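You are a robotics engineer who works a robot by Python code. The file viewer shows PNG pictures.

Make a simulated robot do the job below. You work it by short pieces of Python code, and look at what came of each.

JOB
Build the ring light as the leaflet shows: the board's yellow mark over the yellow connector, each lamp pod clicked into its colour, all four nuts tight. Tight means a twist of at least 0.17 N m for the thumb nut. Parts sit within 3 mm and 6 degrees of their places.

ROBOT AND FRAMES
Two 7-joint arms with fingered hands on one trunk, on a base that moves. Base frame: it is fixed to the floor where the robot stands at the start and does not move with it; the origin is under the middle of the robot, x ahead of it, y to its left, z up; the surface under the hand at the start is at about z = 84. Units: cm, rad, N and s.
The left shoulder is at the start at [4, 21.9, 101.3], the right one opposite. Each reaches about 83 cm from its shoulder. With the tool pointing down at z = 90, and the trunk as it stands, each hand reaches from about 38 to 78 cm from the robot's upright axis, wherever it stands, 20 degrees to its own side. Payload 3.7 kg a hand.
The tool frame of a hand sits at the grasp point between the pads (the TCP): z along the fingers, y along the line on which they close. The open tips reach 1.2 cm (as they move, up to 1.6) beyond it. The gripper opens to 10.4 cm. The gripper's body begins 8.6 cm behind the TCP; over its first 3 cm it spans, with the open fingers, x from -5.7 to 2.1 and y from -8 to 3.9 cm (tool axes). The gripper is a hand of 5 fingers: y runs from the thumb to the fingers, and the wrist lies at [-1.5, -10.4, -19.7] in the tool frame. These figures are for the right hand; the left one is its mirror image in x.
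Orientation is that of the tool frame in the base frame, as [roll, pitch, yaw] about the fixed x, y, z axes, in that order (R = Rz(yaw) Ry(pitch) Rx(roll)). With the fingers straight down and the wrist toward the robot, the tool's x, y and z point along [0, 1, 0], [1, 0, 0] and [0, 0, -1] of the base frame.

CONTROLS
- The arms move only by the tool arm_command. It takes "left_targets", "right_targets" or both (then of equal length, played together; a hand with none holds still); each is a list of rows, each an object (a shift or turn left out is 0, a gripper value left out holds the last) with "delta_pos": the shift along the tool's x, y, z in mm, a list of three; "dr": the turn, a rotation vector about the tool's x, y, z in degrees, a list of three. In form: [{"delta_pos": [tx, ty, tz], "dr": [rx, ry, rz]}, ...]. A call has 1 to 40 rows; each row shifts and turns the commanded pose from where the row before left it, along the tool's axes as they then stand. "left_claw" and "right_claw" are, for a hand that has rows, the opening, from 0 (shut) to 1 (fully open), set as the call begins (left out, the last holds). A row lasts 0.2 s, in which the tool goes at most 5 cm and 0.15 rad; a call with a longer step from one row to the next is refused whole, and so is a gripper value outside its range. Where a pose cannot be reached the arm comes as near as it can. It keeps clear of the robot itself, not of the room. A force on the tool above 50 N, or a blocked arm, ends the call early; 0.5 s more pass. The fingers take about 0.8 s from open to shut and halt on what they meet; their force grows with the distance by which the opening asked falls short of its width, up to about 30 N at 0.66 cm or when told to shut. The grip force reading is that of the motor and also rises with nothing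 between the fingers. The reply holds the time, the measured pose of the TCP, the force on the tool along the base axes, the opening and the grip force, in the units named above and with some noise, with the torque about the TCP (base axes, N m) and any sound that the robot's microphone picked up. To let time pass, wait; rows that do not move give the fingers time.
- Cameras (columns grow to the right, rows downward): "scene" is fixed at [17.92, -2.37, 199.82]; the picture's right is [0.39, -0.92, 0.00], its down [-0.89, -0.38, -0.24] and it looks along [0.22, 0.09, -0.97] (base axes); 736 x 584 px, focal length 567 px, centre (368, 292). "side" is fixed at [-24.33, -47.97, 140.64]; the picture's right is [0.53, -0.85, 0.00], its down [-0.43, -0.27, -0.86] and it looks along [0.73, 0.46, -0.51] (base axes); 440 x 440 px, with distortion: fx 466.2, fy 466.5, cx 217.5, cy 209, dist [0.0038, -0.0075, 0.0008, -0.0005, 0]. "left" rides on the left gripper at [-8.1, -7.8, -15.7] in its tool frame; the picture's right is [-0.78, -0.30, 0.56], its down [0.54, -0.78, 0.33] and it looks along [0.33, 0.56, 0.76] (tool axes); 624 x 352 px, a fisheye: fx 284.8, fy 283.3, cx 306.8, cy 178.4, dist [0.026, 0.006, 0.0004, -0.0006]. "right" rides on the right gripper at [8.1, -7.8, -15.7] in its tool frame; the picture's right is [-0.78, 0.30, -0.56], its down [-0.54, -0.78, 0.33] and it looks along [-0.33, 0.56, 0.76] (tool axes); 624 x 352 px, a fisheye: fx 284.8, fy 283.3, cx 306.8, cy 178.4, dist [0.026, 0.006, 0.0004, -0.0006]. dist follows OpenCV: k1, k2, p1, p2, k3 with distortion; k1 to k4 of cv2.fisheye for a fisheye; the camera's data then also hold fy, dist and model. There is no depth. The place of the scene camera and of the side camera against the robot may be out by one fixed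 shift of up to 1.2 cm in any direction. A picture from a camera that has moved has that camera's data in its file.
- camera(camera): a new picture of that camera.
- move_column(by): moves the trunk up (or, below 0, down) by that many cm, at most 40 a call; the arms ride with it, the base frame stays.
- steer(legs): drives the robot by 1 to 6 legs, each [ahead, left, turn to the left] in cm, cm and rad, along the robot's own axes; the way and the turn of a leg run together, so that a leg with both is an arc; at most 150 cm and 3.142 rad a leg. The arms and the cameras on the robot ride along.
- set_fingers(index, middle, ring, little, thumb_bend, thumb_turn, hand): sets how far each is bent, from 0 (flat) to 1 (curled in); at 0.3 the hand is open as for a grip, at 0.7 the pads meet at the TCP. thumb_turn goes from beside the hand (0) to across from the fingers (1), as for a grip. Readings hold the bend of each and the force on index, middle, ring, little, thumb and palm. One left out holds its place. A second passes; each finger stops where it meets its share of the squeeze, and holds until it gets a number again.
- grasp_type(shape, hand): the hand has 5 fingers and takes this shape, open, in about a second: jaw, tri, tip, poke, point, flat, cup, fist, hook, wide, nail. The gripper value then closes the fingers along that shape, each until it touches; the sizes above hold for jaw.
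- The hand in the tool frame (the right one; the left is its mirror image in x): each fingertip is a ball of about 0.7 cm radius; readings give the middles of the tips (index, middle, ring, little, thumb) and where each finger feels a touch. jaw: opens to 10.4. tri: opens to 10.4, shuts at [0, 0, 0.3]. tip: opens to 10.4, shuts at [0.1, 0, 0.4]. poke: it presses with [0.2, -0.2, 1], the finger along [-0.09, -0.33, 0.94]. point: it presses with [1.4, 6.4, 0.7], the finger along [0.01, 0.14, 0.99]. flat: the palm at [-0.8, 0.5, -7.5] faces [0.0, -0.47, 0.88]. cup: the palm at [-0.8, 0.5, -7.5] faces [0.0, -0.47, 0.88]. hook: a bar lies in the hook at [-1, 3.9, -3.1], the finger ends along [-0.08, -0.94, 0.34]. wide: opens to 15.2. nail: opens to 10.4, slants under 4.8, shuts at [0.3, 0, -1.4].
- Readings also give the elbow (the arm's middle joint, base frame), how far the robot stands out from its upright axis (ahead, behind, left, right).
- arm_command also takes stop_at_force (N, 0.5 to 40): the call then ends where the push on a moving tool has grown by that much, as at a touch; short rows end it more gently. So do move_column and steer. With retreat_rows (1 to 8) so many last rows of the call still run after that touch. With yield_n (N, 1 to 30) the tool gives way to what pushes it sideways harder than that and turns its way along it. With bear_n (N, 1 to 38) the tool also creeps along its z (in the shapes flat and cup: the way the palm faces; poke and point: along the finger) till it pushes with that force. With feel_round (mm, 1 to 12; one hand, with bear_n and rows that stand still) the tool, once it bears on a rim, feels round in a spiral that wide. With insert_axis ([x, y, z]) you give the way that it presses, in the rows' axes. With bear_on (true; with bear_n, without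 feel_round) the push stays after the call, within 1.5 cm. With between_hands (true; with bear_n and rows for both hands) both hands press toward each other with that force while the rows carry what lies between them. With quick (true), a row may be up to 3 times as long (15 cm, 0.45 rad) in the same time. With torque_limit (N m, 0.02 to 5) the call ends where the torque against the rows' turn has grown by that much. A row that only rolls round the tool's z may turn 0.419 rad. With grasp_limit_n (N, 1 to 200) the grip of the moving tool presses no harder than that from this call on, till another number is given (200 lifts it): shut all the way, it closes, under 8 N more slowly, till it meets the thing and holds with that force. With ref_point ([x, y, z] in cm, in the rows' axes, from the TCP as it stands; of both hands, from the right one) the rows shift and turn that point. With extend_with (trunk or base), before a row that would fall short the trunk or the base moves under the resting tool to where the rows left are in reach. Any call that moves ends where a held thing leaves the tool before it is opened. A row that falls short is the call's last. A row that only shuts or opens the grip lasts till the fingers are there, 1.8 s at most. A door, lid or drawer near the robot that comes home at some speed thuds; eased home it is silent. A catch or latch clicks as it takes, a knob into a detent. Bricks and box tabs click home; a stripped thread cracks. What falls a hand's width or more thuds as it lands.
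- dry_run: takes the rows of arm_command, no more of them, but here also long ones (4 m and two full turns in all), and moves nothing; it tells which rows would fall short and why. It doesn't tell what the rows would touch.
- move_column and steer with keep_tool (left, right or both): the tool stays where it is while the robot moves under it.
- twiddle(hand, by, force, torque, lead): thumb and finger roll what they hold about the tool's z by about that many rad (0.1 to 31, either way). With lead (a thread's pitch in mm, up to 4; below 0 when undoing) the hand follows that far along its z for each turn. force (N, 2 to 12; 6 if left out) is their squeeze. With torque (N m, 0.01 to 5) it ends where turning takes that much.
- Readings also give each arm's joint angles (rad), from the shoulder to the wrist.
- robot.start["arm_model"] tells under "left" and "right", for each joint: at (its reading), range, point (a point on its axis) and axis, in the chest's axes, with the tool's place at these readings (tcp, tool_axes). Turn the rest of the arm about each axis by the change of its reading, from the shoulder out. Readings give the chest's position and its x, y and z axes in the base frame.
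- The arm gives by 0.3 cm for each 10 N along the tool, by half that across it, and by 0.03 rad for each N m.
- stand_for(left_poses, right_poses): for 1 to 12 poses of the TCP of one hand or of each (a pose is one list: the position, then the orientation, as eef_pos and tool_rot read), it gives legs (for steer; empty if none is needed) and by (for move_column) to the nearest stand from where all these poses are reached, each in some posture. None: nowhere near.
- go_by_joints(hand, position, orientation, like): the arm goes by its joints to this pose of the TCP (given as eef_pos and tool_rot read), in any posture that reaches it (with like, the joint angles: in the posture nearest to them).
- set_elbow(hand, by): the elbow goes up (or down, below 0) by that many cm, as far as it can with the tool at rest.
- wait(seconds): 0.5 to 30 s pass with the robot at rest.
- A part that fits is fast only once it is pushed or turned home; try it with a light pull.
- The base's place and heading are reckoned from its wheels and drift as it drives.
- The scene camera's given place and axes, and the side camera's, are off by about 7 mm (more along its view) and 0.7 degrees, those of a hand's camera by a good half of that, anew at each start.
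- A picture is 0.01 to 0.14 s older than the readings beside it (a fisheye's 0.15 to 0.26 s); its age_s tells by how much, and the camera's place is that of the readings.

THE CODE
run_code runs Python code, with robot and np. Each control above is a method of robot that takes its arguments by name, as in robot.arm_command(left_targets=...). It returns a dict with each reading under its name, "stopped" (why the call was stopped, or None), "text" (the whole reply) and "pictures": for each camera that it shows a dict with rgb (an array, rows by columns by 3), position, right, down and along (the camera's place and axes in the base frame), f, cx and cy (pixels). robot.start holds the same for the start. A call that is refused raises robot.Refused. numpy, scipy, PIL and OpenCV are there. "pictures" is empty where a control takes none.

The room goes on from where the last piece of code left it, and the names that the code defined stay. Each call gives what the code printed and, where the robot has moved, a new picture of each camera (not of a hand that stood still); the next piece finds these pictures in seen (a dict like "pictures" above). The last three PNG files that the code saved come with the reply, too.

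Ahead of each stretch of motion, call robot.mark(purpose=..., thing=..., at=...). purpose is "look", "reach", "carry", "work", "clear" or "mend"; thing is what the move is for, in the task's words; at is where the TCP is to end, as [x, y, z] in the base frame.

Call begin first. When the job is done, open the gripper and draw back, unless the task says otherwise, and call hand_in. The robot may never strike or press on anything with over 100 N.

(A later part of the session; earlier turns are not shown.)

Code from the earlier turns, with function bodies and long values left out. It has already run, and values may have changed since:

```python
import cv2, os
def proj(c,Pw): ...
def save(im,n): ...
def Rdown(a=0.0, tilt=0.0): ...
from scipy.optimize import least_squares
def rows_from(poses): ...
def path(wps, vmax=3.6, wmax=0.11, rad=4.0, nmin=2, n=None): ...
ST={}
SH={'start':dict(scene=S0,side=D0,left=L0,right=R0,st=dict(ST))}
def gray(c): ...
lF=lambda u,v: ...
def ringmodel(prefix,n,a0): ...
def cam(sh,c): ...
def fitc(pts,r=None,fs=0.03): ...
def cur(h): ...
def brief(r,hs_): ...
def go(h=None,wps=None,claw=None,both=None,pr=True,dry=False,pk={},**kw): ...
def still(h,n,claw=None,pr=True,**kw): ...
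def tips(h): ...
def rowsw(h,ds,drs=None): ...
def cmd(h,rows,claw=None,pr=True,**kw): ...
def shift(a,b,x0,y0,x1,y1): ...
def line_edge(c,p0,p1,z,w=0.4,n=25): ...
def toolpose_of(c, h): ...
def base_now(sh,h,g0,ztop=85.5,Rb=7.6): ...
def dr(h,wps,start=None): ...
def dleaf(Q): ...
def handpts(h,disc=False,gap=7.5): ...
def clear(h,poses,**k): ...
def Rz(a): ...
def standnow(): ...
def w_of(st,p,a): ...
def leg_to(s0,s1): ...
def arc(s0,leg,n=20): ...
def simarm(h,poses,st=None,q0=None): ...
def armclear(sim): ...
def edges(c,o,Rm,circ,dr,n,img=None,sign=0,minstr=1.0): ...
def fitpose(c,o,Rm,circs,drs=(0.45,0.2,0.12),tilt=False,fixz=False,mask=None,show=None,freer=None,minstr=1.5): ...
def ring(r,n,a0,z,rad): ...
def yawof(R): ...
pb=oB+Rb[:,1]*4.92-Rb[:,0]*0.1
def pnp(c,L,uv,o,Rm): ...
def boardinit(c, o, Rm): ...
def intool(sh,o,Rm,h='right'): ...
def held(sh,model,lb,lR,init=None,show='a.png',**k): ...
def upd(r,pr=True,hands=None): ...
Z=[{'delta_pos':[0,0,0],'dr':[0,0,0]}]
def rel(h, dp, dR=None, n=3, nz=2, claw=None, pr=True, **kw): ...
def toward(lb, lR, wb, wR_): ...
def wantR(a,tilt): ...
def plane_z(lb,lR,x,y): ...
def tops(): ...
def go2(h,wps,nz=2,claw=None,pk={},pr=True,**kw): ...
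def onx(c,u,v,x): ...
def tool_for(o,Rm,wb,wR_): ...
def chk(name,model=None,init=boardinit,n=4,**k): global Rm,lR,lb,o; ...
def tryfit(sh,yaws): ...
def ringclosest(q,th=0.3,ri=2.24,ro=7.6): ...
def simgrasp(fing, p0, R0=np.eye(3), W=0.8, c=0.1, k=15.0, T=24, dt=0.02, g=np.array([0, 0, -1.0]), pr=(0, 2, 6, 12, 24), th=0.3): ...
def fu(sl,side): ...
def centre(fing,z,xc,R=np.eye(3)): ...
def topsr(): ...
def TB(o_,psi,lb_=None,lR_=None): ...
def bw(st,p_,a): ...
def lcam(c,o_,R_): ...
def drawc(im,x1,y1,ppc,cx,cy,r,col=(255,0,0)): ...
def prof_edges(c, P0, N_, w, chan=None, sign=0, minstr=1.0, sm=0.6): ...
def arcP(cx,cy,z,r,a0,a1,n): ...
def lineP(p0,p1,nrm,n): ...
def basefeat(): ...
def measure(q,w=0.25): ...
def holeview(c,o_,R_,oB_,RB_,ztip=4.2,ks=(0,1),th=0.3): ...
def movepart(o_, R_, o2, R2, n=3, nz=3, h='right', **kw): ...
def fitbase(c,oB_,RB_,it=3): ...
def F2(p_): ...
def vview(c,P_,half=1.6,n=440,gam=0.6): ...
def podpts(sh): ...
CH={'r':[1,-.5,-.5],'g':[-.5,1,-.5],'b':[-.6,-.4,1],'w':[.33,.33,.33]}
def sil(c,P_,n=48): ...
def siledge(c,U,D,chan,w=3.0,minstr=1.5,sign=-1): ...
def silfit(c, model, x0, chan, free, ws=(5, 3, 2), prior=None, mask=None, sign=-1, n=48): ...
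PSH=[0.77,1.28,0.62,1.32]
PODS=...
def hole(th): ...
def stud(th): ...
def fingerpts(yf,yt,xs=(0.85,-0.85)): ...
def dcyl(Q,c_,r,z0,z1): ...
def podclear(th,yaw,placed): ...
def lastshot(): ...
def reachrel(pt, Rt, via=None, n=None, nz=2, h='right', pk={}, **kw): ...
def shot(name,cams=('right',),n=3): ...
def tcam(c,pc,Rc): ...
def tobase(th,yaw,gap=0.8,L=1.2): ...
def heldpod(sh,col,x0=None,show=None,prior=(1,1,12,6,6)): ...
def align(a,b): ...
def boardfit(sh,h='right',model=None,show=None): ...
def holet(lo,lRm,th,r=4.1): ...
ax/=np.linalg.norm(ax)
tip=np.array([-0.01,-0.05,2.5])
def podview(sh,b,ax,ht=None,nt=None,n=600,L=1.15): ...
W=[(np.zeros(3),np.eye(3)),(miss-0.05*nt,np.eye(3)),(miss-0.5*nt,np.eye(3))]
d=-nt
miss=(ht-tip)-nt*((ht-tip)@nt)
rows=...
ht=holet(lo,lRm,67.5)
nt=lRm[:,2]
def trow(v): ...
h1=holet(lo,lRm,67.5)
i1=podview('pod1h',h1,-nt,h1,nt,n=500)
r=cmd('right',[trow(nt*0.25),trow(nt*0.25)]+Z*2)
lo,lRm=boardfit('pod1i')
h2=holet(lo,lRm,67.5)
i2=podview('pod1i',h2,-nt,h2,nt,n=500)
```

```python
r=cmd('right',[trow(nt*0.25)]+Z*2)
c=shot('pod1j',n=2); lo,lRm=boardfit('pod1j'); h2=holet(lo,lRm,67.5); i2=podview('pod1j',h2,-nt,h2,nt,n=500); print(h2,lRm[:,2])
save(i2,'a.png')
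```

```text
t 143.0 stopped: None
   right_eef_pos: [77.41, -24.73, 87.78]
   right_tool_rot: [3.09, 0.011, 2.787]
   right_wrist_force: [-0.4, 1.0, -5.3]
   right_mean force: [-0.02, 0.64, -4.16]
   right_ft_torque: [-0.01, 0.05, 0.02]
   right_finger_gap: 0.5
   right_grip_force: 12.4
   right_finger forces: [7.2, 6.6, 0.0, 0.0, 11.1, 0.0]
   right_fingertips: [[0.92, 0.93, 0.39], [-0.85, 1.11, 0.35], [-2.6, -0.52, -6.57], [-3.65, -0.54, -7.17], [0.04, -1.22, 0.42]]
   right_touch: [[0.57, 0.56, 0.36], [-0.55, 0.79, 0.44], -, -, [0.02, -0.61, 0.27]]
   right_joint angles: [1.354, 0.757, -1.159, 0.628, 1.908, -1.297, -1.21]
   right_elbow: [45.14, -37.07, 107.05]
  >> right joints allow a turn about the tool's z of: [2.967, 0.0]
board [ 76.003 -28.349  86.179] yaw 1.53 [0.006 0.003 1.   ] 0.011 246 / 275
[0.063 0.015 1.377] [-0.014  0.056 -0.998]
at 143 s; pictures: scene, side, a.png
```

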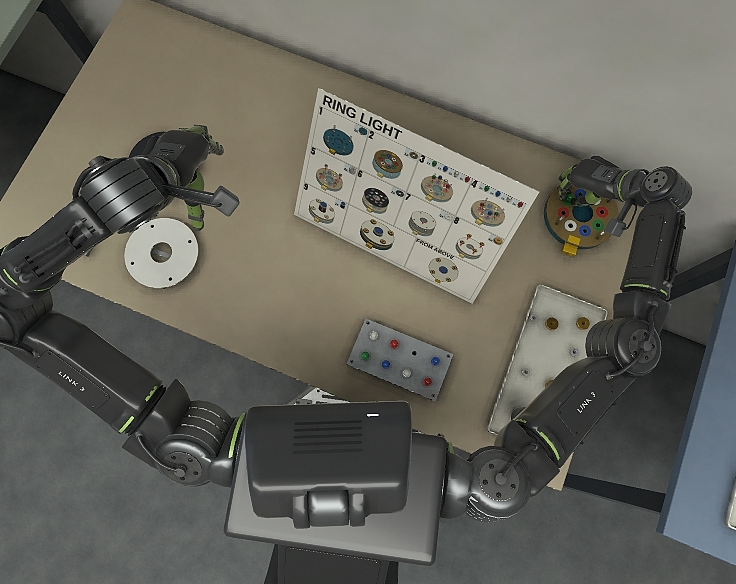

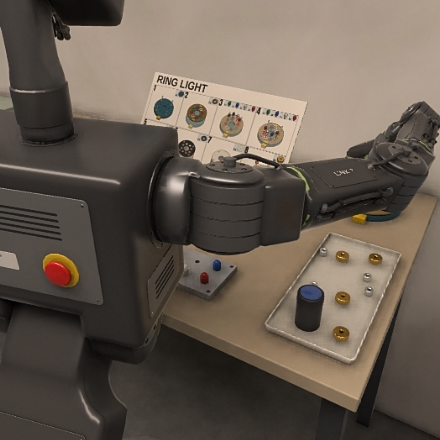

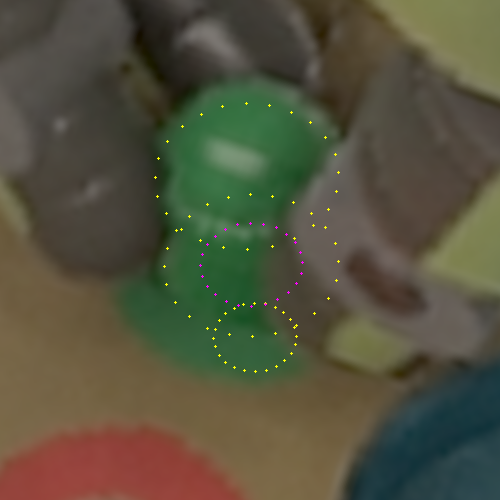

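```python
BC=np.array([76.02,-28.36,86.18])
TILT=-3.0; LP=np.array([-0.03,0.06,1.36]); PK=dict(wmax=0.135,rad=3)
NAME={'r':'red','g':'green','b':'blue','w':'white'}
def line(r): print('t',r['time'],r['right_eef_pos'],'gap',r['right_finger_gap'],'ff',r['right_finger forces'],'F',r.get('right_mean force',r['right_wrist_force']),'stop',r['stopped'],[l for l in r['text'].split('\n') if 'heard' in l or 'short' in l])
def leave(n,yaw=134,up=1.7):
    p,R=cur('right'); a0=np.degrees(np.arctan2(R[1,1],R[0,1]))
    robot.mark(purpose='clear',thing='lamp pod',at=[float(p[0]),float(p[1]),93.0])
    r=cmd('right',Z*1+rowsw('right',[[0,0,0.3],[0,0,0.9]]),claw=0.17,grasp_limit_n=5,pr=False); line(r)
    p,R=cur('right'); Rt=Rdown(yaw,TILT); pt=PODS[n]-Rt@LP+[0,0,up]
    w=[(np.r_[p[:2],93.5],R),(np.array([62,-30.5,94.5]),Rdown(max(48,a0+5),TILT)),(np.array([46,-20,94.]),Rdown(max(100,a0+20),TILT)),(pt+[0,0,2.5],Rt),(pt,Rt)]
    ps=path([(p,R)]+w,**PK); cl=clear('right',ps,gap=3); t=dr('right',w); print(len(ps),'hand',cl,t)
    assert cl[0]>2.5 and t.startswith('every')
    robot.mark(purpose='reach',thing=NAME[n[0]]+' lamp pod',at=[float(v) for v in pt])
    r=cmd('right',rows_from(ps[:3]),pr=False) if False else None
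    r=cmd('right',rows_from(ps)+Z*2,claw=0.26,pr=False); line(r)
def seepod(n,name):
    c=shot(name,n=4); pc,Rc=toolpose_of(SH[name]['right'],'right'); out=[]
    for m in PODS:
        if m in USED or np.linalg.norm(PODS[m]-PODS[n])>7: continue
        x,inf=silfit(c,lambda x:podpts(PSH)+x[:3],PODS[m],CH[m[0]],[0,1],sign=-1 if m[0]!='w' else 0); print(m,x[:2]-PODS[m][:2],inf['med'],inf['inl'],inf['n'])
        if inf['inl']>=32: out.append((m,x-PODS[m]))
    d=dict(out); off=d[n] if n in d and n[0]!='w' else np.mean([v for k,v in out],0)
    g=PODS[n]+off; im,to,a=vview(c,g+[0,0,1],half=3,n=600)
    for q in to(podpts(PSH)[:144:3]+g): cv2.circle(im,(int(q[0]),int(q[1])),1,(255,255,0),-1)
    save(im,'a.png'); print('pod in tool',Rc.T@(g-pc)); return g
USED={'g1'}
leave('r1'); g=seepod('r1','pod2a')
```

```text
t 145.6 [77.32, -24.74, 89.19] gap 1.66 ff [0.1, 0.1, 0.1, 0.1, 0.0, 0.1] F [-0.8, -0.1, -0.3] stop None []
21 hand (5.3, 12, 1) every row is in reach
t 150.6 [34.85, -2.29, 88.29] gap 2.51 ff [0.0, 0.0, 0.0, 0.0, 0.1, 0.0] F [-0.13, 0.15, -0.43] stop None []
w1 [-0.014 -0.051] 0.33 23 40
r1 [-0.044 -0.07 ] 0.15 46 48
g2 [-0.028 -0.068] 0.12 25 30
b2 [-0.045 -0.065] 0.16 44 48
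w2 [-0.042 -0.051] 0.28 31 48
pod in tool [0.18  0.006 2.894]
at 151 s; pictures: scene, right, side, a.png
```

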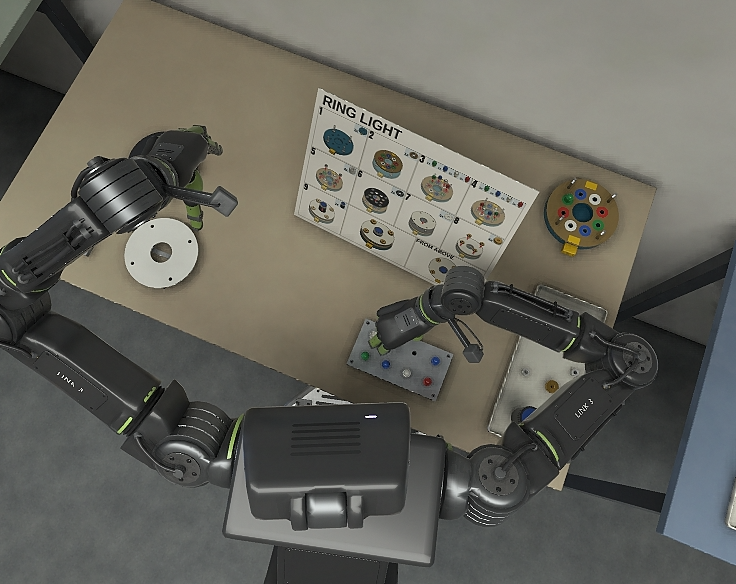

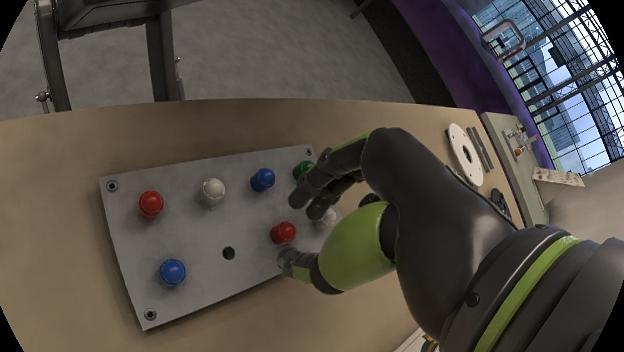

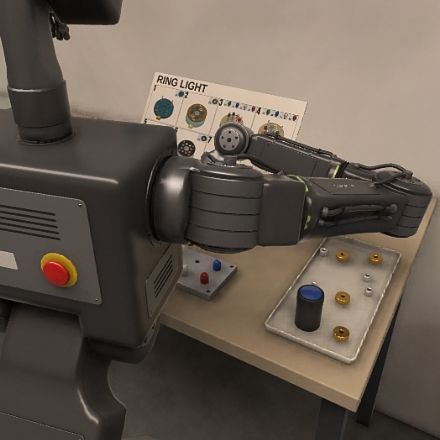

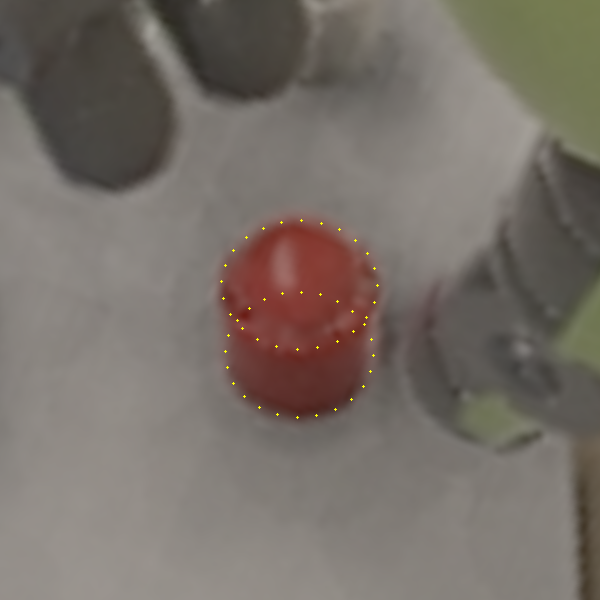

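```python
def pick(n,g,yaw=134):
    Rt=Rdown(yaw,TILT); pt=g-Rt@LP
    robot.mark(purpose='reach',thing=NAME[n[0]]+' lamp pod',at=[float(v) for v in pt])
    r=reachrel(pt,Rt,via=[(pt+[0,0,0.8],Rt)],n=4,nz=0,pk=dict(rad=0.5),pr=False,stop_at_force=2.5); line(r); assert r['stopped'] is None
    r=still('right',4,claw=0.0,grasp_limit_n=5,pr=False); line(r); print(r.get('right_touch'))
    ff=r['right_finger forces']; assert min(ff[0],ff[1])>1 and ff[4]>3
    USED.add(n)
def carrypod(n,th,yaw,gap=0.55,name=None):
    Rt=Rdown(yaw,TILT); pt=hole(th)-Rt@LP+[0,0,1.15+gap]; p,R=cur('right')
    w=[(p+[0,0,3.6],R),(np.array([46,-20,95.]),Rdown(max(100,yaw+20),TILT)),(np.array([62,-30.5,95.5]),Rdown(max(48,yaw+5),TILT)),(np.r_[pt[:2],94.8],Rt),(pt,Rt)]
    ps=path([(p,R)]+w,**PK); cl=clear('right',ps,gap=2); t=dr('right',w); print(len(ps),'hand',cl,t)
    assert cl[0]>2.5 and t.startswith('every')
    robot.mark(purpose='carry',thing=NAME[n[0]]+' lamp pod',at=[float(v) for v in pt])
    rows=rows_from(ps); r=cmd('right',rows+Z*2,pr=False); line(r)
def seeheld(n,th,name,fit=True):
    global pb,pax,ht,nt
    shot(name,n=4)
    if fit:
        pb,pax,im=heldpod(name,n[0],x0=np.array([-0.03,-0.06,-1.36,0.05,0]),prior=(1,1,12,10,10))
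    lo,lRm=boardfit(name); ht=holet(lo,lRm,th); nt=lRm[:,2]; tip=pb+1.15*pax
    print('hole',ht,nt,'tip miss',(ht-tip)-nt*((ht-tip)@nt),'height %.2f'%((tip-ht)@nt),'lean %.1f'%np.degrees(np.arccos(-pax@nt)))
    save(podview(name,pb,pax,ht,nt),'a.png')
pick('r1',g); carrypod('r1',-67.5,50); seeheld('r1',-67.5,'pod2b')
```

```text
t 151.8 [34.74, -2.59, 86.7] gap 2.51 ff [0.1, 0.1, 0.1, 0.0, 0.0, 0.0] F [0.2, -0.7, -0.1] stop None []
t 153.6 [34.78, -2.58, 86.72] gap 0.85 ff [1.4, 2.3, 0.0, 0.0, 3.2, 0.0] F [-0.18, 0.14, 0.07] stop None []
[[0.45, 0.63, 0.43], [-0.59, 0.78, 0.35], None, None, [-0.08, -0.71, 0.32]]
22 hand (5.9, 8, 1) every row is in reach
t 158.9 [77.41, -32.28, 89.3] gap 0.61 ff [2.1, 3.6, 0.1, 0.1, 4.8, 0.0] F [-0.11, -0.17, -0.15] stop None []
pod bottom [-0.238 -0.079  1.334] axis(down) [ 0.004 -0.224  0.975] tip [-0.234 -0.347  2.504] 0.12 36 42
board [ 76.063 -28.228  86.231] yaw 1.19 [0.005 0.001 1.   ] 0.012 291 / 329
hole [-0.016  0.105  2.839] [ 0.004  0.061 -0.998] tip miss [0.22  0.463 0.029] height 0.36 lean 9.5
at 159 s; pictures: scene, right, side, a.png
```

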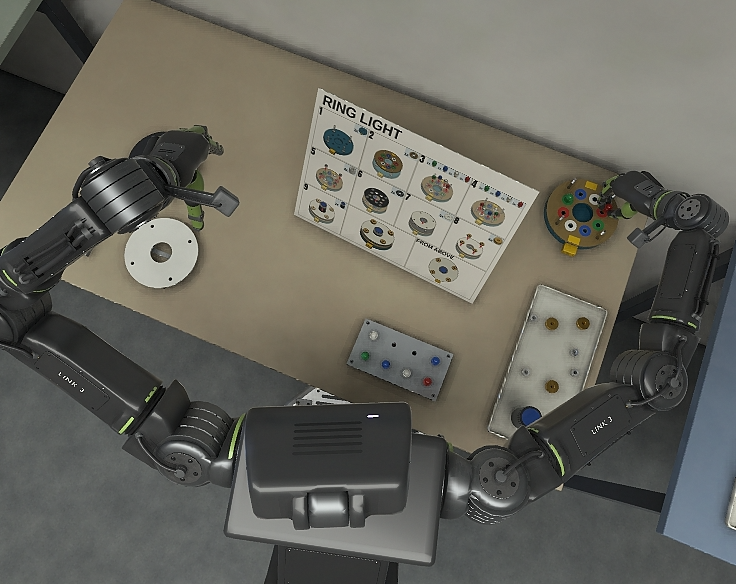

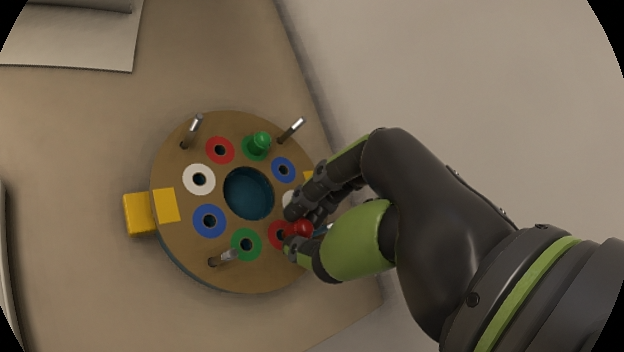

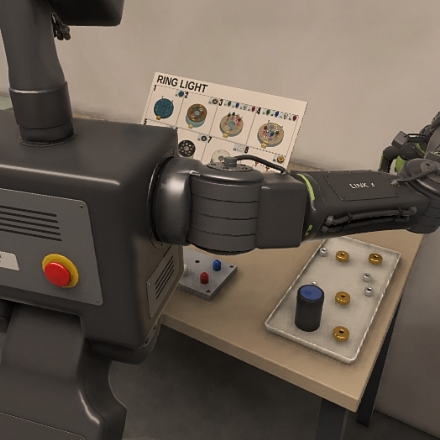

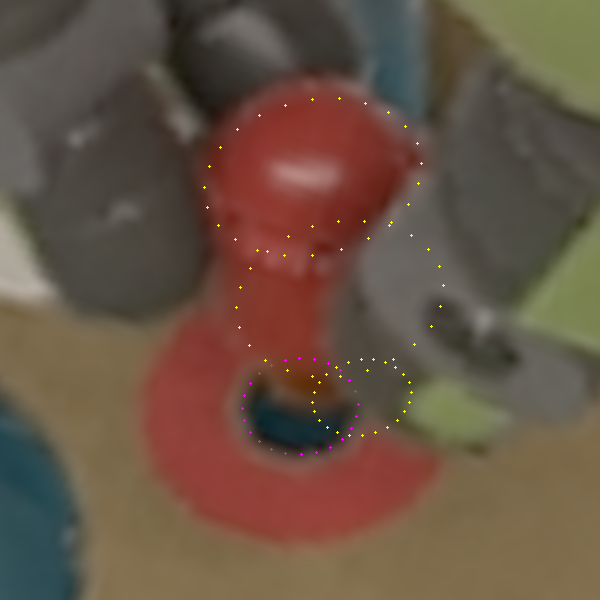

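```python
AX0=np.array([0.02,-0.055,1.]); AX0/=np.linalg.norm(AX0); FL=np.array([1,-1,-1.])
def domefit(sh,col,ax=AX0,ctr=(-0.045,0.075)):
    c=cam(sh,'right'); pc,Rc=toolpose_of(SH[sh]['right'],'right'); q=tcam(c,pc,Rc); Rr=align(np.array([0,0,1.]),-ax*FL)
    hv=q['position'][:2]/np.linalg.norm(q['position'][:2]); lat=np.array([-hv[1],hv[0],0]); g0=np.array([ctr[0],ctr[1],0.38])*FL; up=-ax*FL
    bot=lambda x: g0+lat*x[0]-up*x[1]
    u0=proj(q,g0); du=proj(q,g0+up)-u0; du/=np.linalg.norm(du); x=np.array([0,0.95])
    for w in (4,2.5,2):
        U,D=sil(q,podpts(PSH)@Rr.T+bot(x),72); k=D@du>0.15; U,D=U[k],D[k]
        e=siledge(q,U,D,CH[col],w); ok=np.isfinite(e); hm=((U+D*np.nan_to_num(e)[:,None])*D).sum(1)
        s_=least_squares(lambda y:((proj(q,podpts(PSH)@Rr.T+bot(y))@D.T).max(0)-hm)[ok],x,loss='cauchy',f_scale=0.35,x_scale=0.1); x=s_.x
    print('dome: lateral %.2f depth %.2f'%tuple(x),'med %.2f'%np.median(np.abs(s_.fun)),ok.sum()); return bot(x)*FL
for s in ['pod1c','pod1e','pod1h']: print(s,domefit(s,'g'))
def seeheld(n,th,name,ax=None):
    global pb,pax,ht,nt
    if name not in SH: shot(name,n=4)
    pax=AX0 if ax is None else np.array(ax)/np.linalg.norm(ax); pb=domefit(name,n[0],pax)
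    lo,lRm=boardfit(name); ht=holet(lo,lRm,th); nt=lRm[:,2]; tip=pb+1.1*pax
    print('bottom',pb,'hole',ht,nt,'tip miss',(ht-tip)-nt*((ht-tip)@nt),'height %.2f'%((tip-ht)@nt),'lean %.1f'%np.degrees(np.arccos(-pax@nt)))
    im=podview(name,pb,pax,ht,nt,L=1.1); save(im,'a.png'); return im
i1=seeheld('g1',67.5,'pod1e'); i2=seeheld('r1',-67.5,'pod2b'); save(np.hstack([i1,i2]),'a.png')
```

```text
dome: lateral 0.04 depth 0.93 med 0.12 32
pod1c [-0.051 -0.002  1.31 ]
dome: lateral 0.03 depth 0.91 med 0.08 32
pod1e [-0.047  0.004  1.288]
dome: lateral -0.02 depth 0.78 med 0.11 32
pod1h [-0.012  0.05   1.162]
dome: lateral 0.03 depth 0.91 med 0.08 32
board [ 75.978 -28.427  86.307] yaw 1.50 [ 0.006 -0.001  1.   ] 0.01 253 / 279
bottom [-0.047  0.004  1.288] hole [-0.22  -0.078  2.719] [-0.015  0.055 -0.998] tip miss [-0.2   -0.004  0.003] height 0.33 lean 0.3
dome: lateral 0.07 depth 0.72 med 0.10 32
board [ 76.063 -28.228  86.231] yaw 1.19 [0.005 0.001 1.   ] 0.012 291 / 329
bottom [-0.082 -0.018  1.1  ] hole [-0.016  0.105  2.839] [ 0.004  0.061 -0.998] tip miss [0.047 0.222 0.014] height 0.63 lean 1.4
at 159 s; pictures: a.png
```

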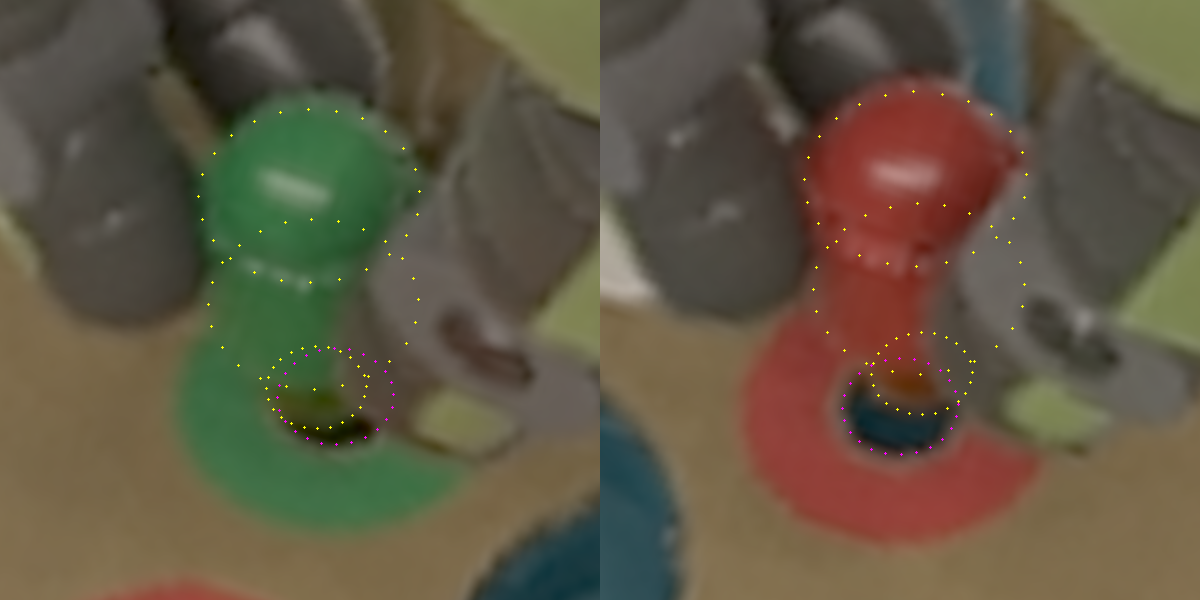

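```python
def insert(n,tip,depth=0.35):
    miss=(ht-tip)-nt*((ht-tip)@nt); hgt=(tip-ht)@nt; p,R=cur('right'); d1=miss-nt*max(hgt-0.3,0); d2=miss-nt*(hgt+depth)
    robot.mark(purpose='carry',thing=NAME[n[0]]+' lamp pod',at=[float(v) for v in p+R@d2])
    rows=[trow(d1*0.5),trow(d1*0.5)]+[trow((d2-d1)/3)]*3+Z*2
    r=cmd('right',rows,stop_at_force=2.0,pr=False); line(r); return r['stopped'] is None and r['right_mean force'][2]<1.2
def press(n,th,name):
    global ht,nt
    shot(name,n=2); lo,lRm=boardfit(name); ht=holet(lo,lRm,th); nt=lRm[:,2]; b=domefit(name,n[0]) if n[0]!='w' else pb; rem=(b-ht)@nt; miss=(ht-b)-nt*((ht-b)@nt); print('left %.2f'%rem,'miss',miss)
    assert rem<0.95
    p,R=cur('right'); robot.mark(purpose='work',thing=NAME[n[0]]+' lamp pod',at=[float(v) for v in p-[0,0,rem]])
    tot=rem+0.5; ss=np.array([0.2,0.22,0.2,0.15,0.12,0.11])*tot
    r=cmd('right',[trow(-nt*s) for s in ss]+Z*2,stop_at_force=8.0,grasp_limit_n=12,pr=False); line(r); print(r.get('right_touch'))
    if 'snap' not in r['text']: return False
    f=max(r.get('right_mean force',r['right_wrist_force'])[2],0); up=0.075*(f+2.0)
    r=cmd('right',[trow(nt*up/2)]*2+Z*2,pr=False); line(r); return True
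ok=insert('r1',np.array([0.02,-0.02,2.2]))
if ok: print(press('r1',-67.5,'pod2c'))
c=shot('pod2d',n=2); lo,lRm=boardfit('pod2d'); ht=holet(lo,lRm,-67.5); nt=lRm[:,2]; print(ht); save(podview('pod2d',ht,-nt,ht,nt,n=500),'a.png')
```

```text
t 160.5 [77.54, -31.98, 88.13] gap 0.61 ff [2.2, 3.8, 0.0, 0.1, 5.0, 0.1] F [-0.24, -0.27, 0.2] stop None []
board [ 76.199 -28.299  86.256] yaw 1.67 [0.001 0.    1.   ] 0.013 267 / 322
dome: lateral 0.09 depth 0.72 med 0.07 32
left 0.80 miss [-0.116  0.111  0.006]
t 162.3 [77.51, -32.25, 87.55] gap 0.64 ff [4.8, 6.8, 0.0, 0.1, 12.3, 0.1] F [-2.6, 0.2, 2.6] stop stopped in row 6 (right hand): the force on the tool changed by as much as was asked; the commanded pose now lies on the row's line, as far along as the tool got ['heard: snap']
[[0.56, 0.6, 0.46], [-0.64, 0.71, 0.39], None, None, [-0.04, -0.63, 0.31]]
t 163.2 [77.51, -32.24, 87.59] gap 0.67 ff [5.5, 6.9, 0.1, 0.1, 12.1, 0.1] F [-2.24, -0.41, -1.16] stop None []
True
board [ 76.097 -28.269  86.188] yaw 1.67 [ 0.003 -0.001  1.   ] 0.012 261 / 316
[-0.177  0.172  1.351]
at 163 s; pictures: scene, right, side, a.png
```

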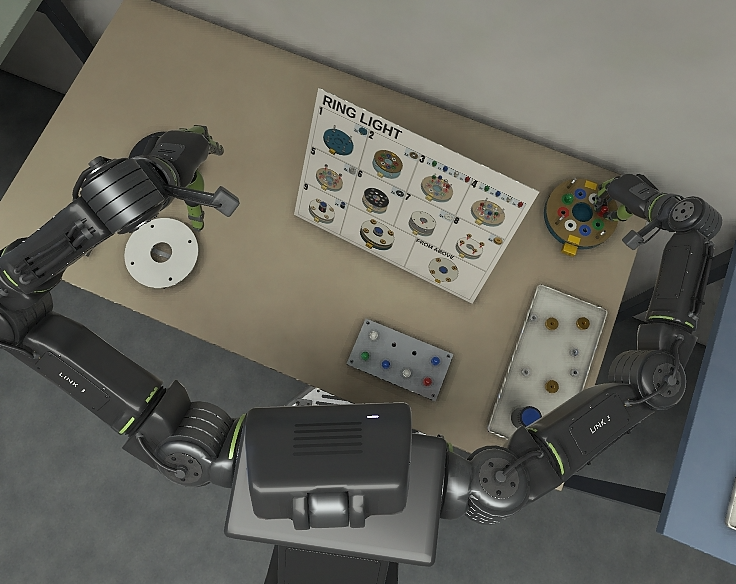

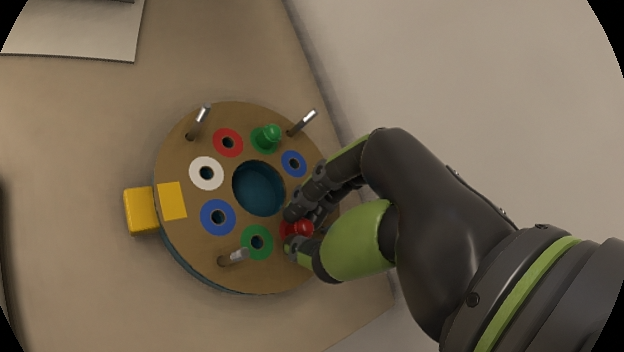

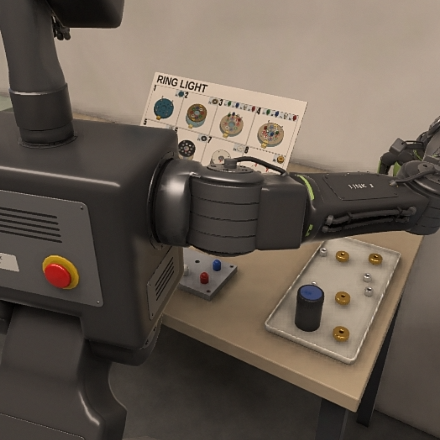

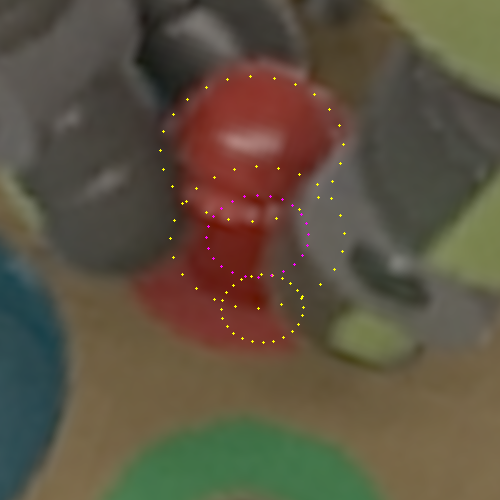

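```python
def seated(sh,items):
    c=cam(sh,'right'); pc,Rc=toolpose_of(SH[sh]['right'],'right'); lo,lRm=boardfit(sh); q=lcam(c,pc+Rc@lo,Rc@lRm); ims=[]
    for th in items:
        g=holet(np.zeros(3),np.eye(3),th); im,to,a=vview(q,g+[0,0,0.9],half=1.7,n=340)
        P_=podpts(PSH)+g; U=to(P_); hull=cv2.convexHull(U.astype(np.float32))[:,0]
        for u in np.vstack([hull[::2],to(P_[72:144:3])]): cv2.circle(im,(int(u[0]),int(u[1])),1,(255,255,0),-1)
        ims.append(im)
    return np.hstack(ims)
save(np.hstack([seated('pod2b',[67.5]),seated('pod2d',[67.5])]),'b.png')
def leave(n,yaw=134,up=1.7,thing='lamp pod'):
    p,R=cur('right'); a0=np.degrees(np.arctan2(R[1,1],R[0,1])); Rt=Rdown(yaw,TILT); pt=PODS[n]-Rt@LP+[0,0.0,up]
    w=[(np.r_[p[:2],93.5],R),(np.array([62,-30.5,94.5]),Rdown(max(48,a0+5),TILT)),(np.array([46,-20,94.]),Rdown(max(100,a0+20),TILT)),(pt+[0,0,2.5],Rt),(pt,Rt)]
    ps=path([(p,R)]+w,**PK); cl=clear('right',ps,gap=3); t=dr('right',w); print(len(ps),'hand',cl,t)
    assert cl[0]>1.8 and t.startswith('every')
    robot.mark(purpose='reach',thing=NAME[n[0]]+' lamp pod',at=[float(v) for v in pt])
    r=cmd('right',Z*2+rows_from(ps)+Z*2,claw=0.225,grasp_limit_n=5,pr=False); line(r)
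leave('w1'); g=seepod('w1','pod3a')
```

```text
board [ 76.063 -28.228  86.231] yaw 1.19 [0.005 0.001 1.   ] 0.012 291 / 329
board [ 76.097 -28.269  86.188] yaw 1.67 [ 0.003 -0.001  1.   ] 0.012 261 / 316
23 hand (5.3, 13, 1) every row is in reach
t 170.0 [34.94, 2.19, 88.71] gap 2.24 ff [0.0, 0.0, 0.0, 0.1, 0.0, 0.0] F [0.08, 0.04, -0.29] stop None []
w1 [-0.065  0.026] 0.47 25 48
g2 [-0.092 -0.009] 0.13 46 48
b2 [-0.079 -0.016] 0.14 46 48
pod in tool [ 0.258 -0.026  3.175]
at 170 s; pictures: scene, right, side, b.png, a.png
```

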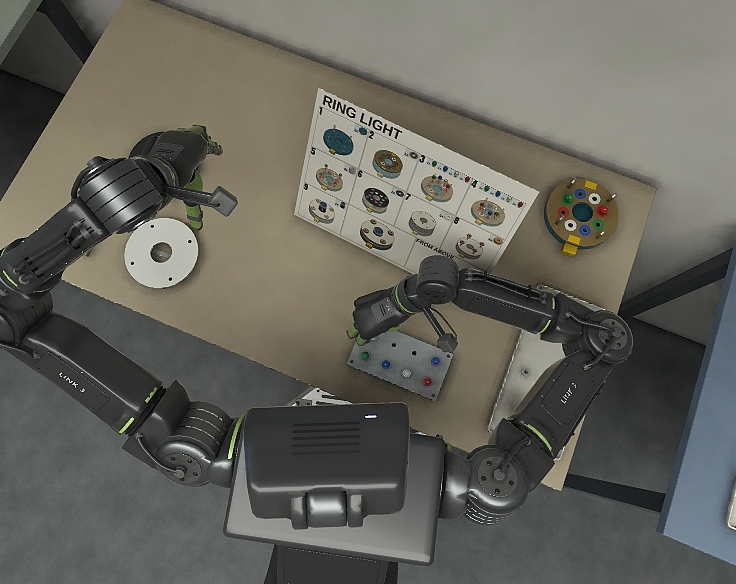

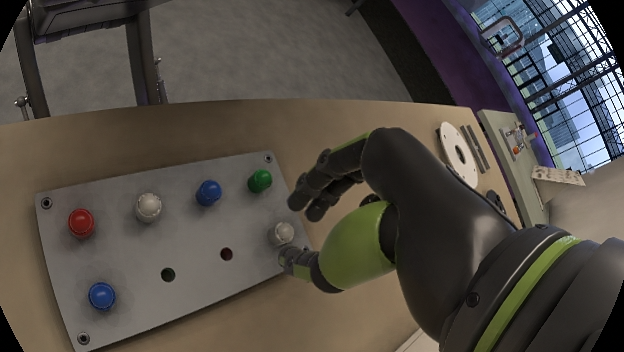

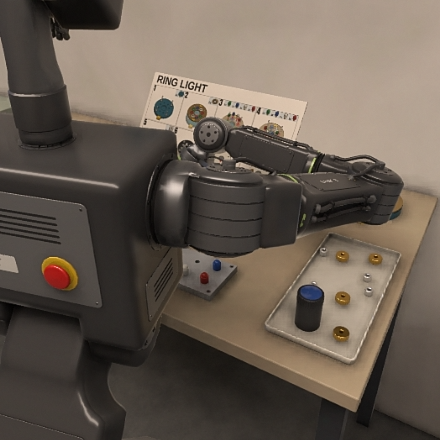

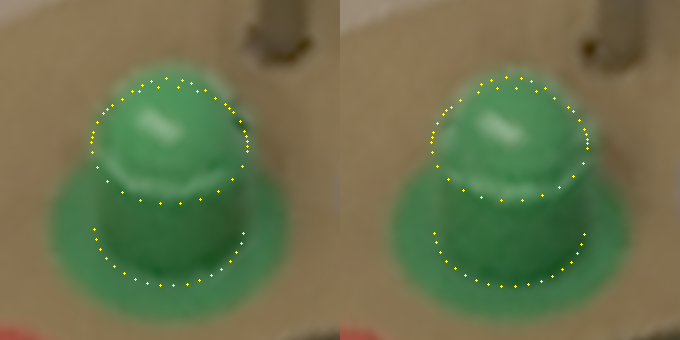

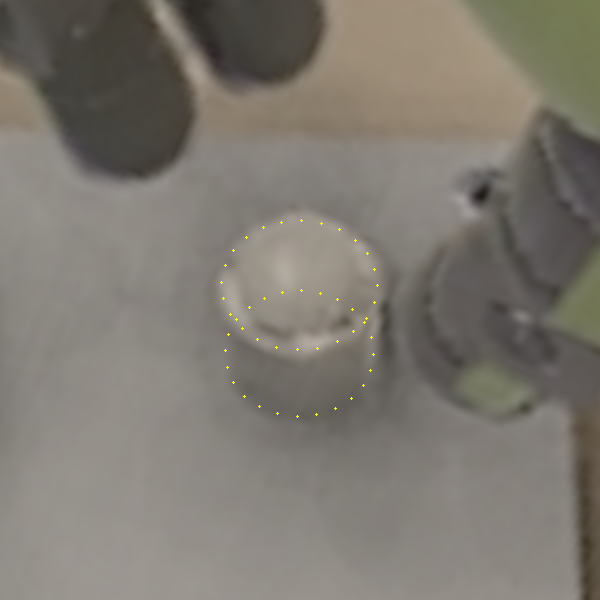

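```python
domefit.__defaults__=(AX0,(-0.06,0.12))
pick('w1',g+[0,0.12,0.03]); carrypod('w1',-22.5,6); _=seeheld('w1',-22.5,'pod3b')
```

```text
t 171.3 [34.71, 2.25, 86.88] gap 2.24 ff [0.0, 0.0, 0.0, 0.0, 0.0, 0.1] F [0.4, 0.0, 0.1] stop None []
t 172.9 [34.72, 2.26, 86.9] gap 0.69 ff [2.8, 3.1, 0.0, 0.1, 5.7, 0.0] F [0.13, -0.22, -0.02] stop None []
[[0.59, 0.59, 0.4], [-0.49, 0.68, 0.38], None, None, [0.04, -0.7, 0.37]]
25 hand (5.9, 9, 1) every row is in reach
t 178.8 [79.79, -29.65, 89.35] gap 0.64 ff [3.3, 3.2, 0.1, 0.1, 4.9, 0.0] F [-0.11, -0.08, 0.06] stop None []
dome: lateral -0.09 depth 1.16 med 0.24 32
board [ 76.085 -28.039  86.261] yaw 1.75 [ 0.005 -0.003  1.   ] 0.009 278 / 311
bottom [0.028 0.123 1.538] hole [ 0.095 -0.08   3.022] [-0.001  0.06  -0.998] tip miss [ 0.045 -0.119 -0.007] height 0.39 lean 1.1
at 179 s; pictures: scene, right, side, a.png
```

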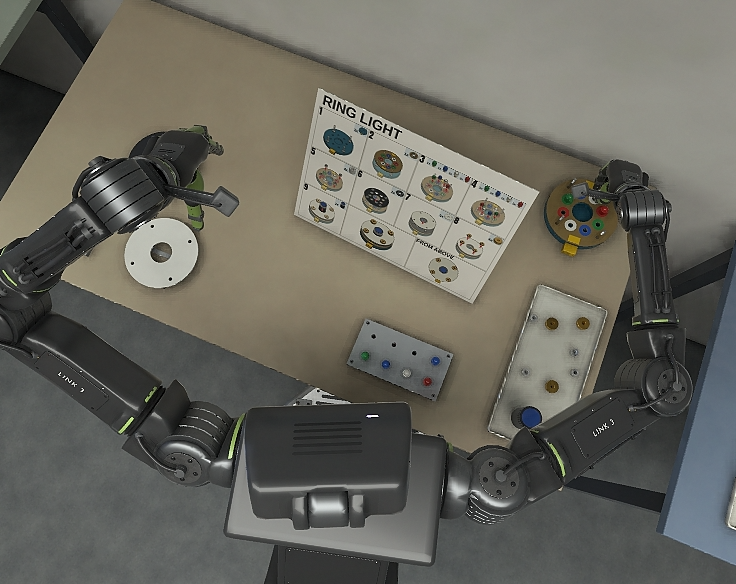

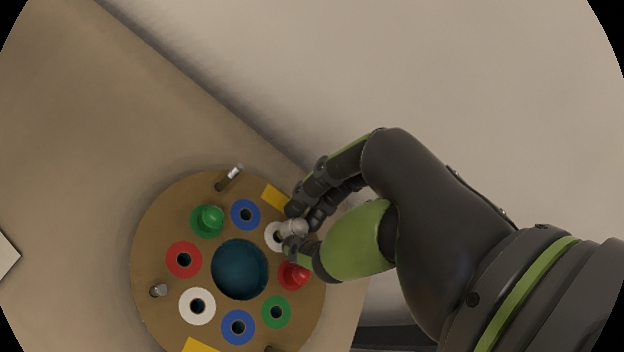

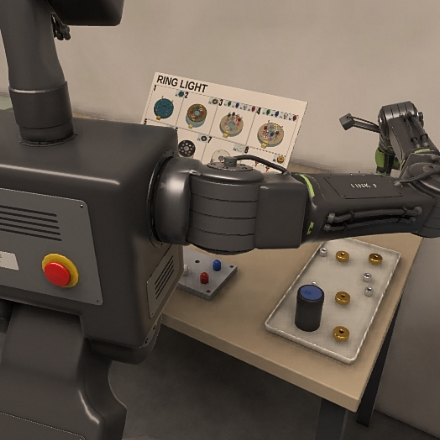

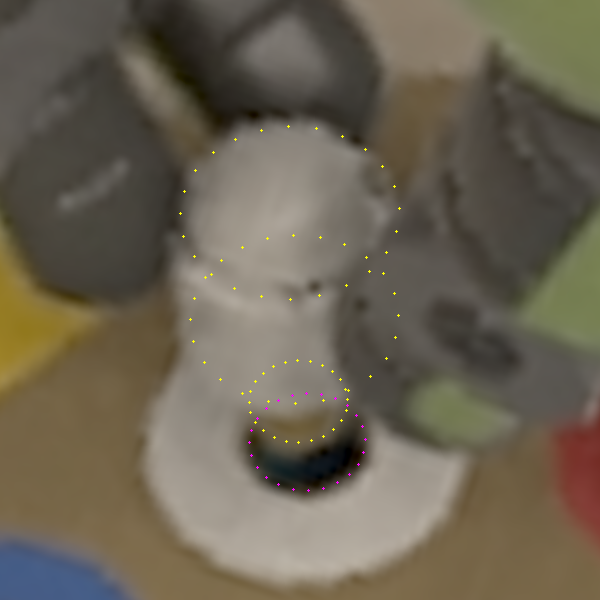

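```python
def press(n,th,name):
    global ht,nt
    shot(name,n=2); lo,lRm=boardfit(name); ht=holet(lo,lRm,th); nt=lRm[:,2]; b=pb; rem=(b-ht)@nt; miss=(ht-b)-nt*((ht-b)@nt); print('left %.2f'%rem,'miss',miss)
    assert rem<1.0
    p,R=cur('right'); robot.mark(purpose='work',thing=NAME[n[0]]+' lamp pod',at=[float(v) for v in p-[0,0,rem]])
    tot=rem+0.4; ss=np.array([0.2,0.22,0.2,0.15,0.12,0.11])*tot
    r=cmd('right',[trow(-nt*s+(miss*0.3 if i<2 else 0)) for i,s in enumerate(ss)]+Z*2,stop_at_force=8.0,grasp_limit_n=12,pr=False); line(r); print(r.get('right_touch'))
    if 'snap' not in r['text']: return False
    f=max(r.get('right_mean force',r['right_wrist_force'])[2],0); up=0.075*(f+2.2)
    r=cmd('right',[trow(nt*up/2)]*2+Z*2,pr=False); line(r); return True
def finishpod(n,th,k,tip):
    global ht,nt
    ok=insert(n,np.array(tip))
    if ok: ok=press(n,th,'pod%dc'%k); print('snap',ok)
    shot('pod%dd'%k,n=2); lo,lRm=boardfit('pod%dd'%k); ht=holet(lo,lRm,th); nt=lRm[:,2]; print(ht); save(podview('pod%dd'%k,ht,-nt,ht,nt,n=500),'b.png')
    return ok and ST['right_mean force'][2]<-0.7
pb=np.array([0.07,0.08,1.45])
if finishpod('w1',-22.5,3,[0.12,0.03,2.55]):
    leave('b1'); g=seepod('b1','pod4a')
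```

```text
t 180.4 [79.46, -29.83, 88.45] gap 0.64 ff [3.3, 3.3, 0.1, 0.0, 5.1, 0.1] F [0.33, -0.03, -0.18] stop None []
board [ 76.055 -28.352  86.099] yaw 1.67 [ 0.005 -0.002  1.   ] 0.01 268 / 306
left 0.75 miss [-0.014  0.08   0.005]
t 182.2 [79.76, -29.95, 87.62] gap 0.65 ff [7.2, 6.8, 0.1, 0.0, 12.0, 0.1] F [0.83, -2.5, 5.25] stop None ['heard: snap']
[[0.77, 0.82, 0.23], [-0.52, 0.61, 0.47], None, None, [0.01, -0.59, 0.25]]
t 183.3 [79.73, -29.98, 87.75] gap 0.65 ff [7.1, 6.5, 0.0, 0.1, 10.1, 0.0] F [1.31, -3.24, -1.91] stop None []
snap True
board [ 76.179 -28.15   86.256] yaw 1.81 [ 0.006 -0.006  1.   ] 0.01 271 / 304
[0.197 0.159 1.512]
23 hand (5.5, 15, 1) every row is in reach
t 189.6 [34.63, -11.05, 88.58] gap 2.34 ff [0.0, 0.0, 0.0, 0.1, 0.1, 0.1] F [0.26, 0.28, -0.32] stop None []
b1 [0.047 0.192] 0.15 42 48
w2 [0.006 0.245] 0.36 24 41
r2 [0.032 0.22 ] 0.23 48 48
pod in tool [-0.114 -0.151  3.223]
at 190 s; pictures: scene, right, side, b.png, a.png
```

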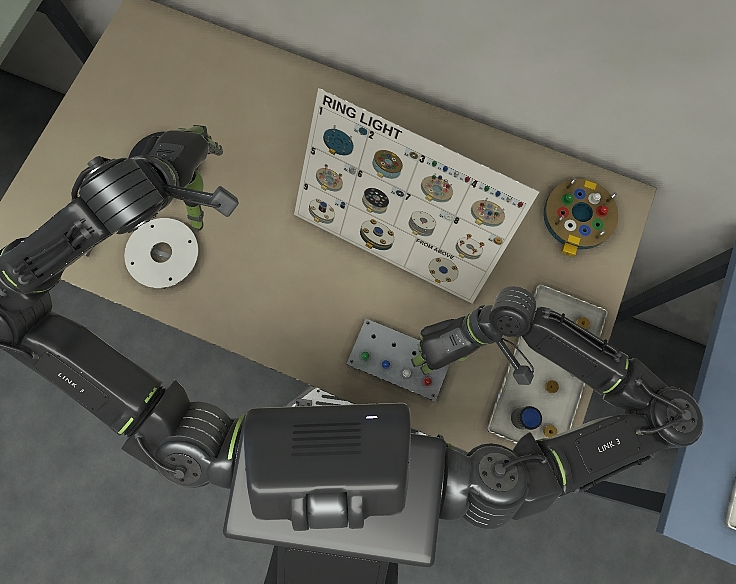

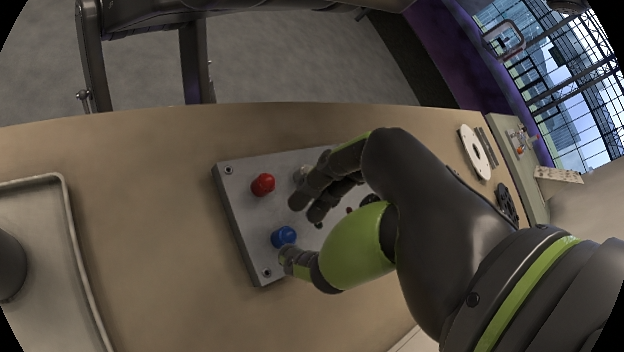

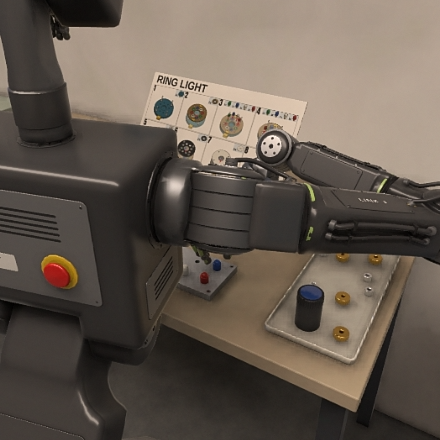

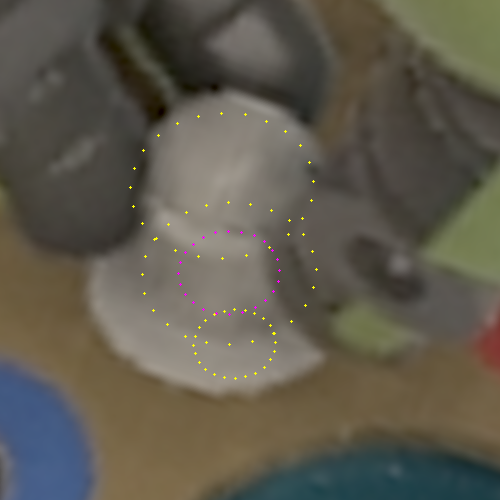

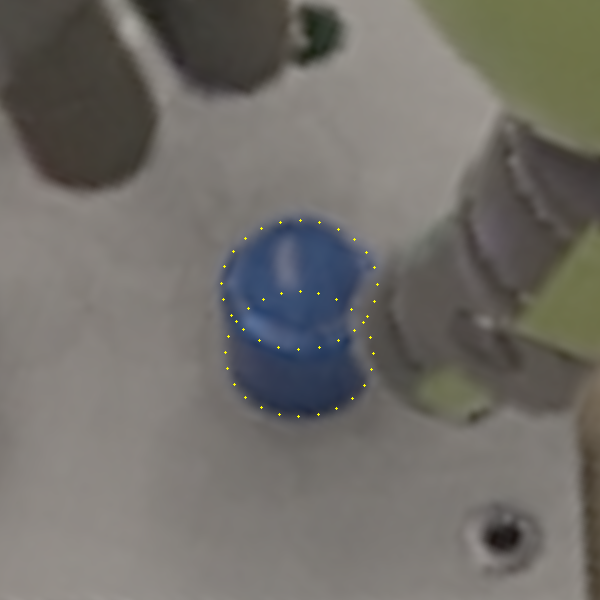

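```python
pick('b1',g+[0,0.08,0.0]); carrypod('b1',22.5,10); _=seeheld('b1',22.5,'pod4b')
save(np.vstack([seated('pod4b',[67.5,-67.5,-22.5]),seated('pod3b',[67.5,-67.5,-22.5])]),'b.png')
```

```text
t 191.1 [34.76, -10.98, 86.67] gap 2.34 ff [0.0, 0.0, 0.1, 0.0, 0.0, 0.0] F [-0.1, -0.7, 0.5] stop None []
t 192.9 [34.77, -11.0, 86.69] gap 0.72 ff [3.0, 1.1, 0.0, 0.1, 4.1, 0.1] F [-0.08, 0.13, 0.37] stop None []
[[0.64, 0.63, 0.34], [-0.36, 0.31, 0.46], None, None, [0.09, -0.72, 0.3]]
22 hand (4.5, 18, 10) every row is in reach
t 198.0 [80.0, -26.59, 89.25] gap 0.78 ff [4.1, 1.5, 0.0, 0.0, 5.0, 0.0] F [0.11, 0.08, -0.04] stop None []
dome: lateral -0.07 depth 1.25 med 0.14 32
board [ 76.121 -28.17   86.4  ] yaw 2.00 [ 0.006 -0.004  1.   ] 0.012 245 / 285
bottom [0.014 0.102 1.624] hole [ 0.025 -0.304  2.996] [-0.001  0.056 -0.998] tip miss [-0.011 -0.329 -0.019] height 0.29 lean 1.1
board [ 76.121 -28.17   86.4  ] yaw 2.00 [ 0.006 -0.004  1.   ] 0.012 245 / 285
board [ 76.085 -28.039  86.261] yaw 1.75 [ 0.005 -0.003  1.   ] 0.009 278 / 311
at 198 s; pictures: scene, right, side, a.png, b.png
```

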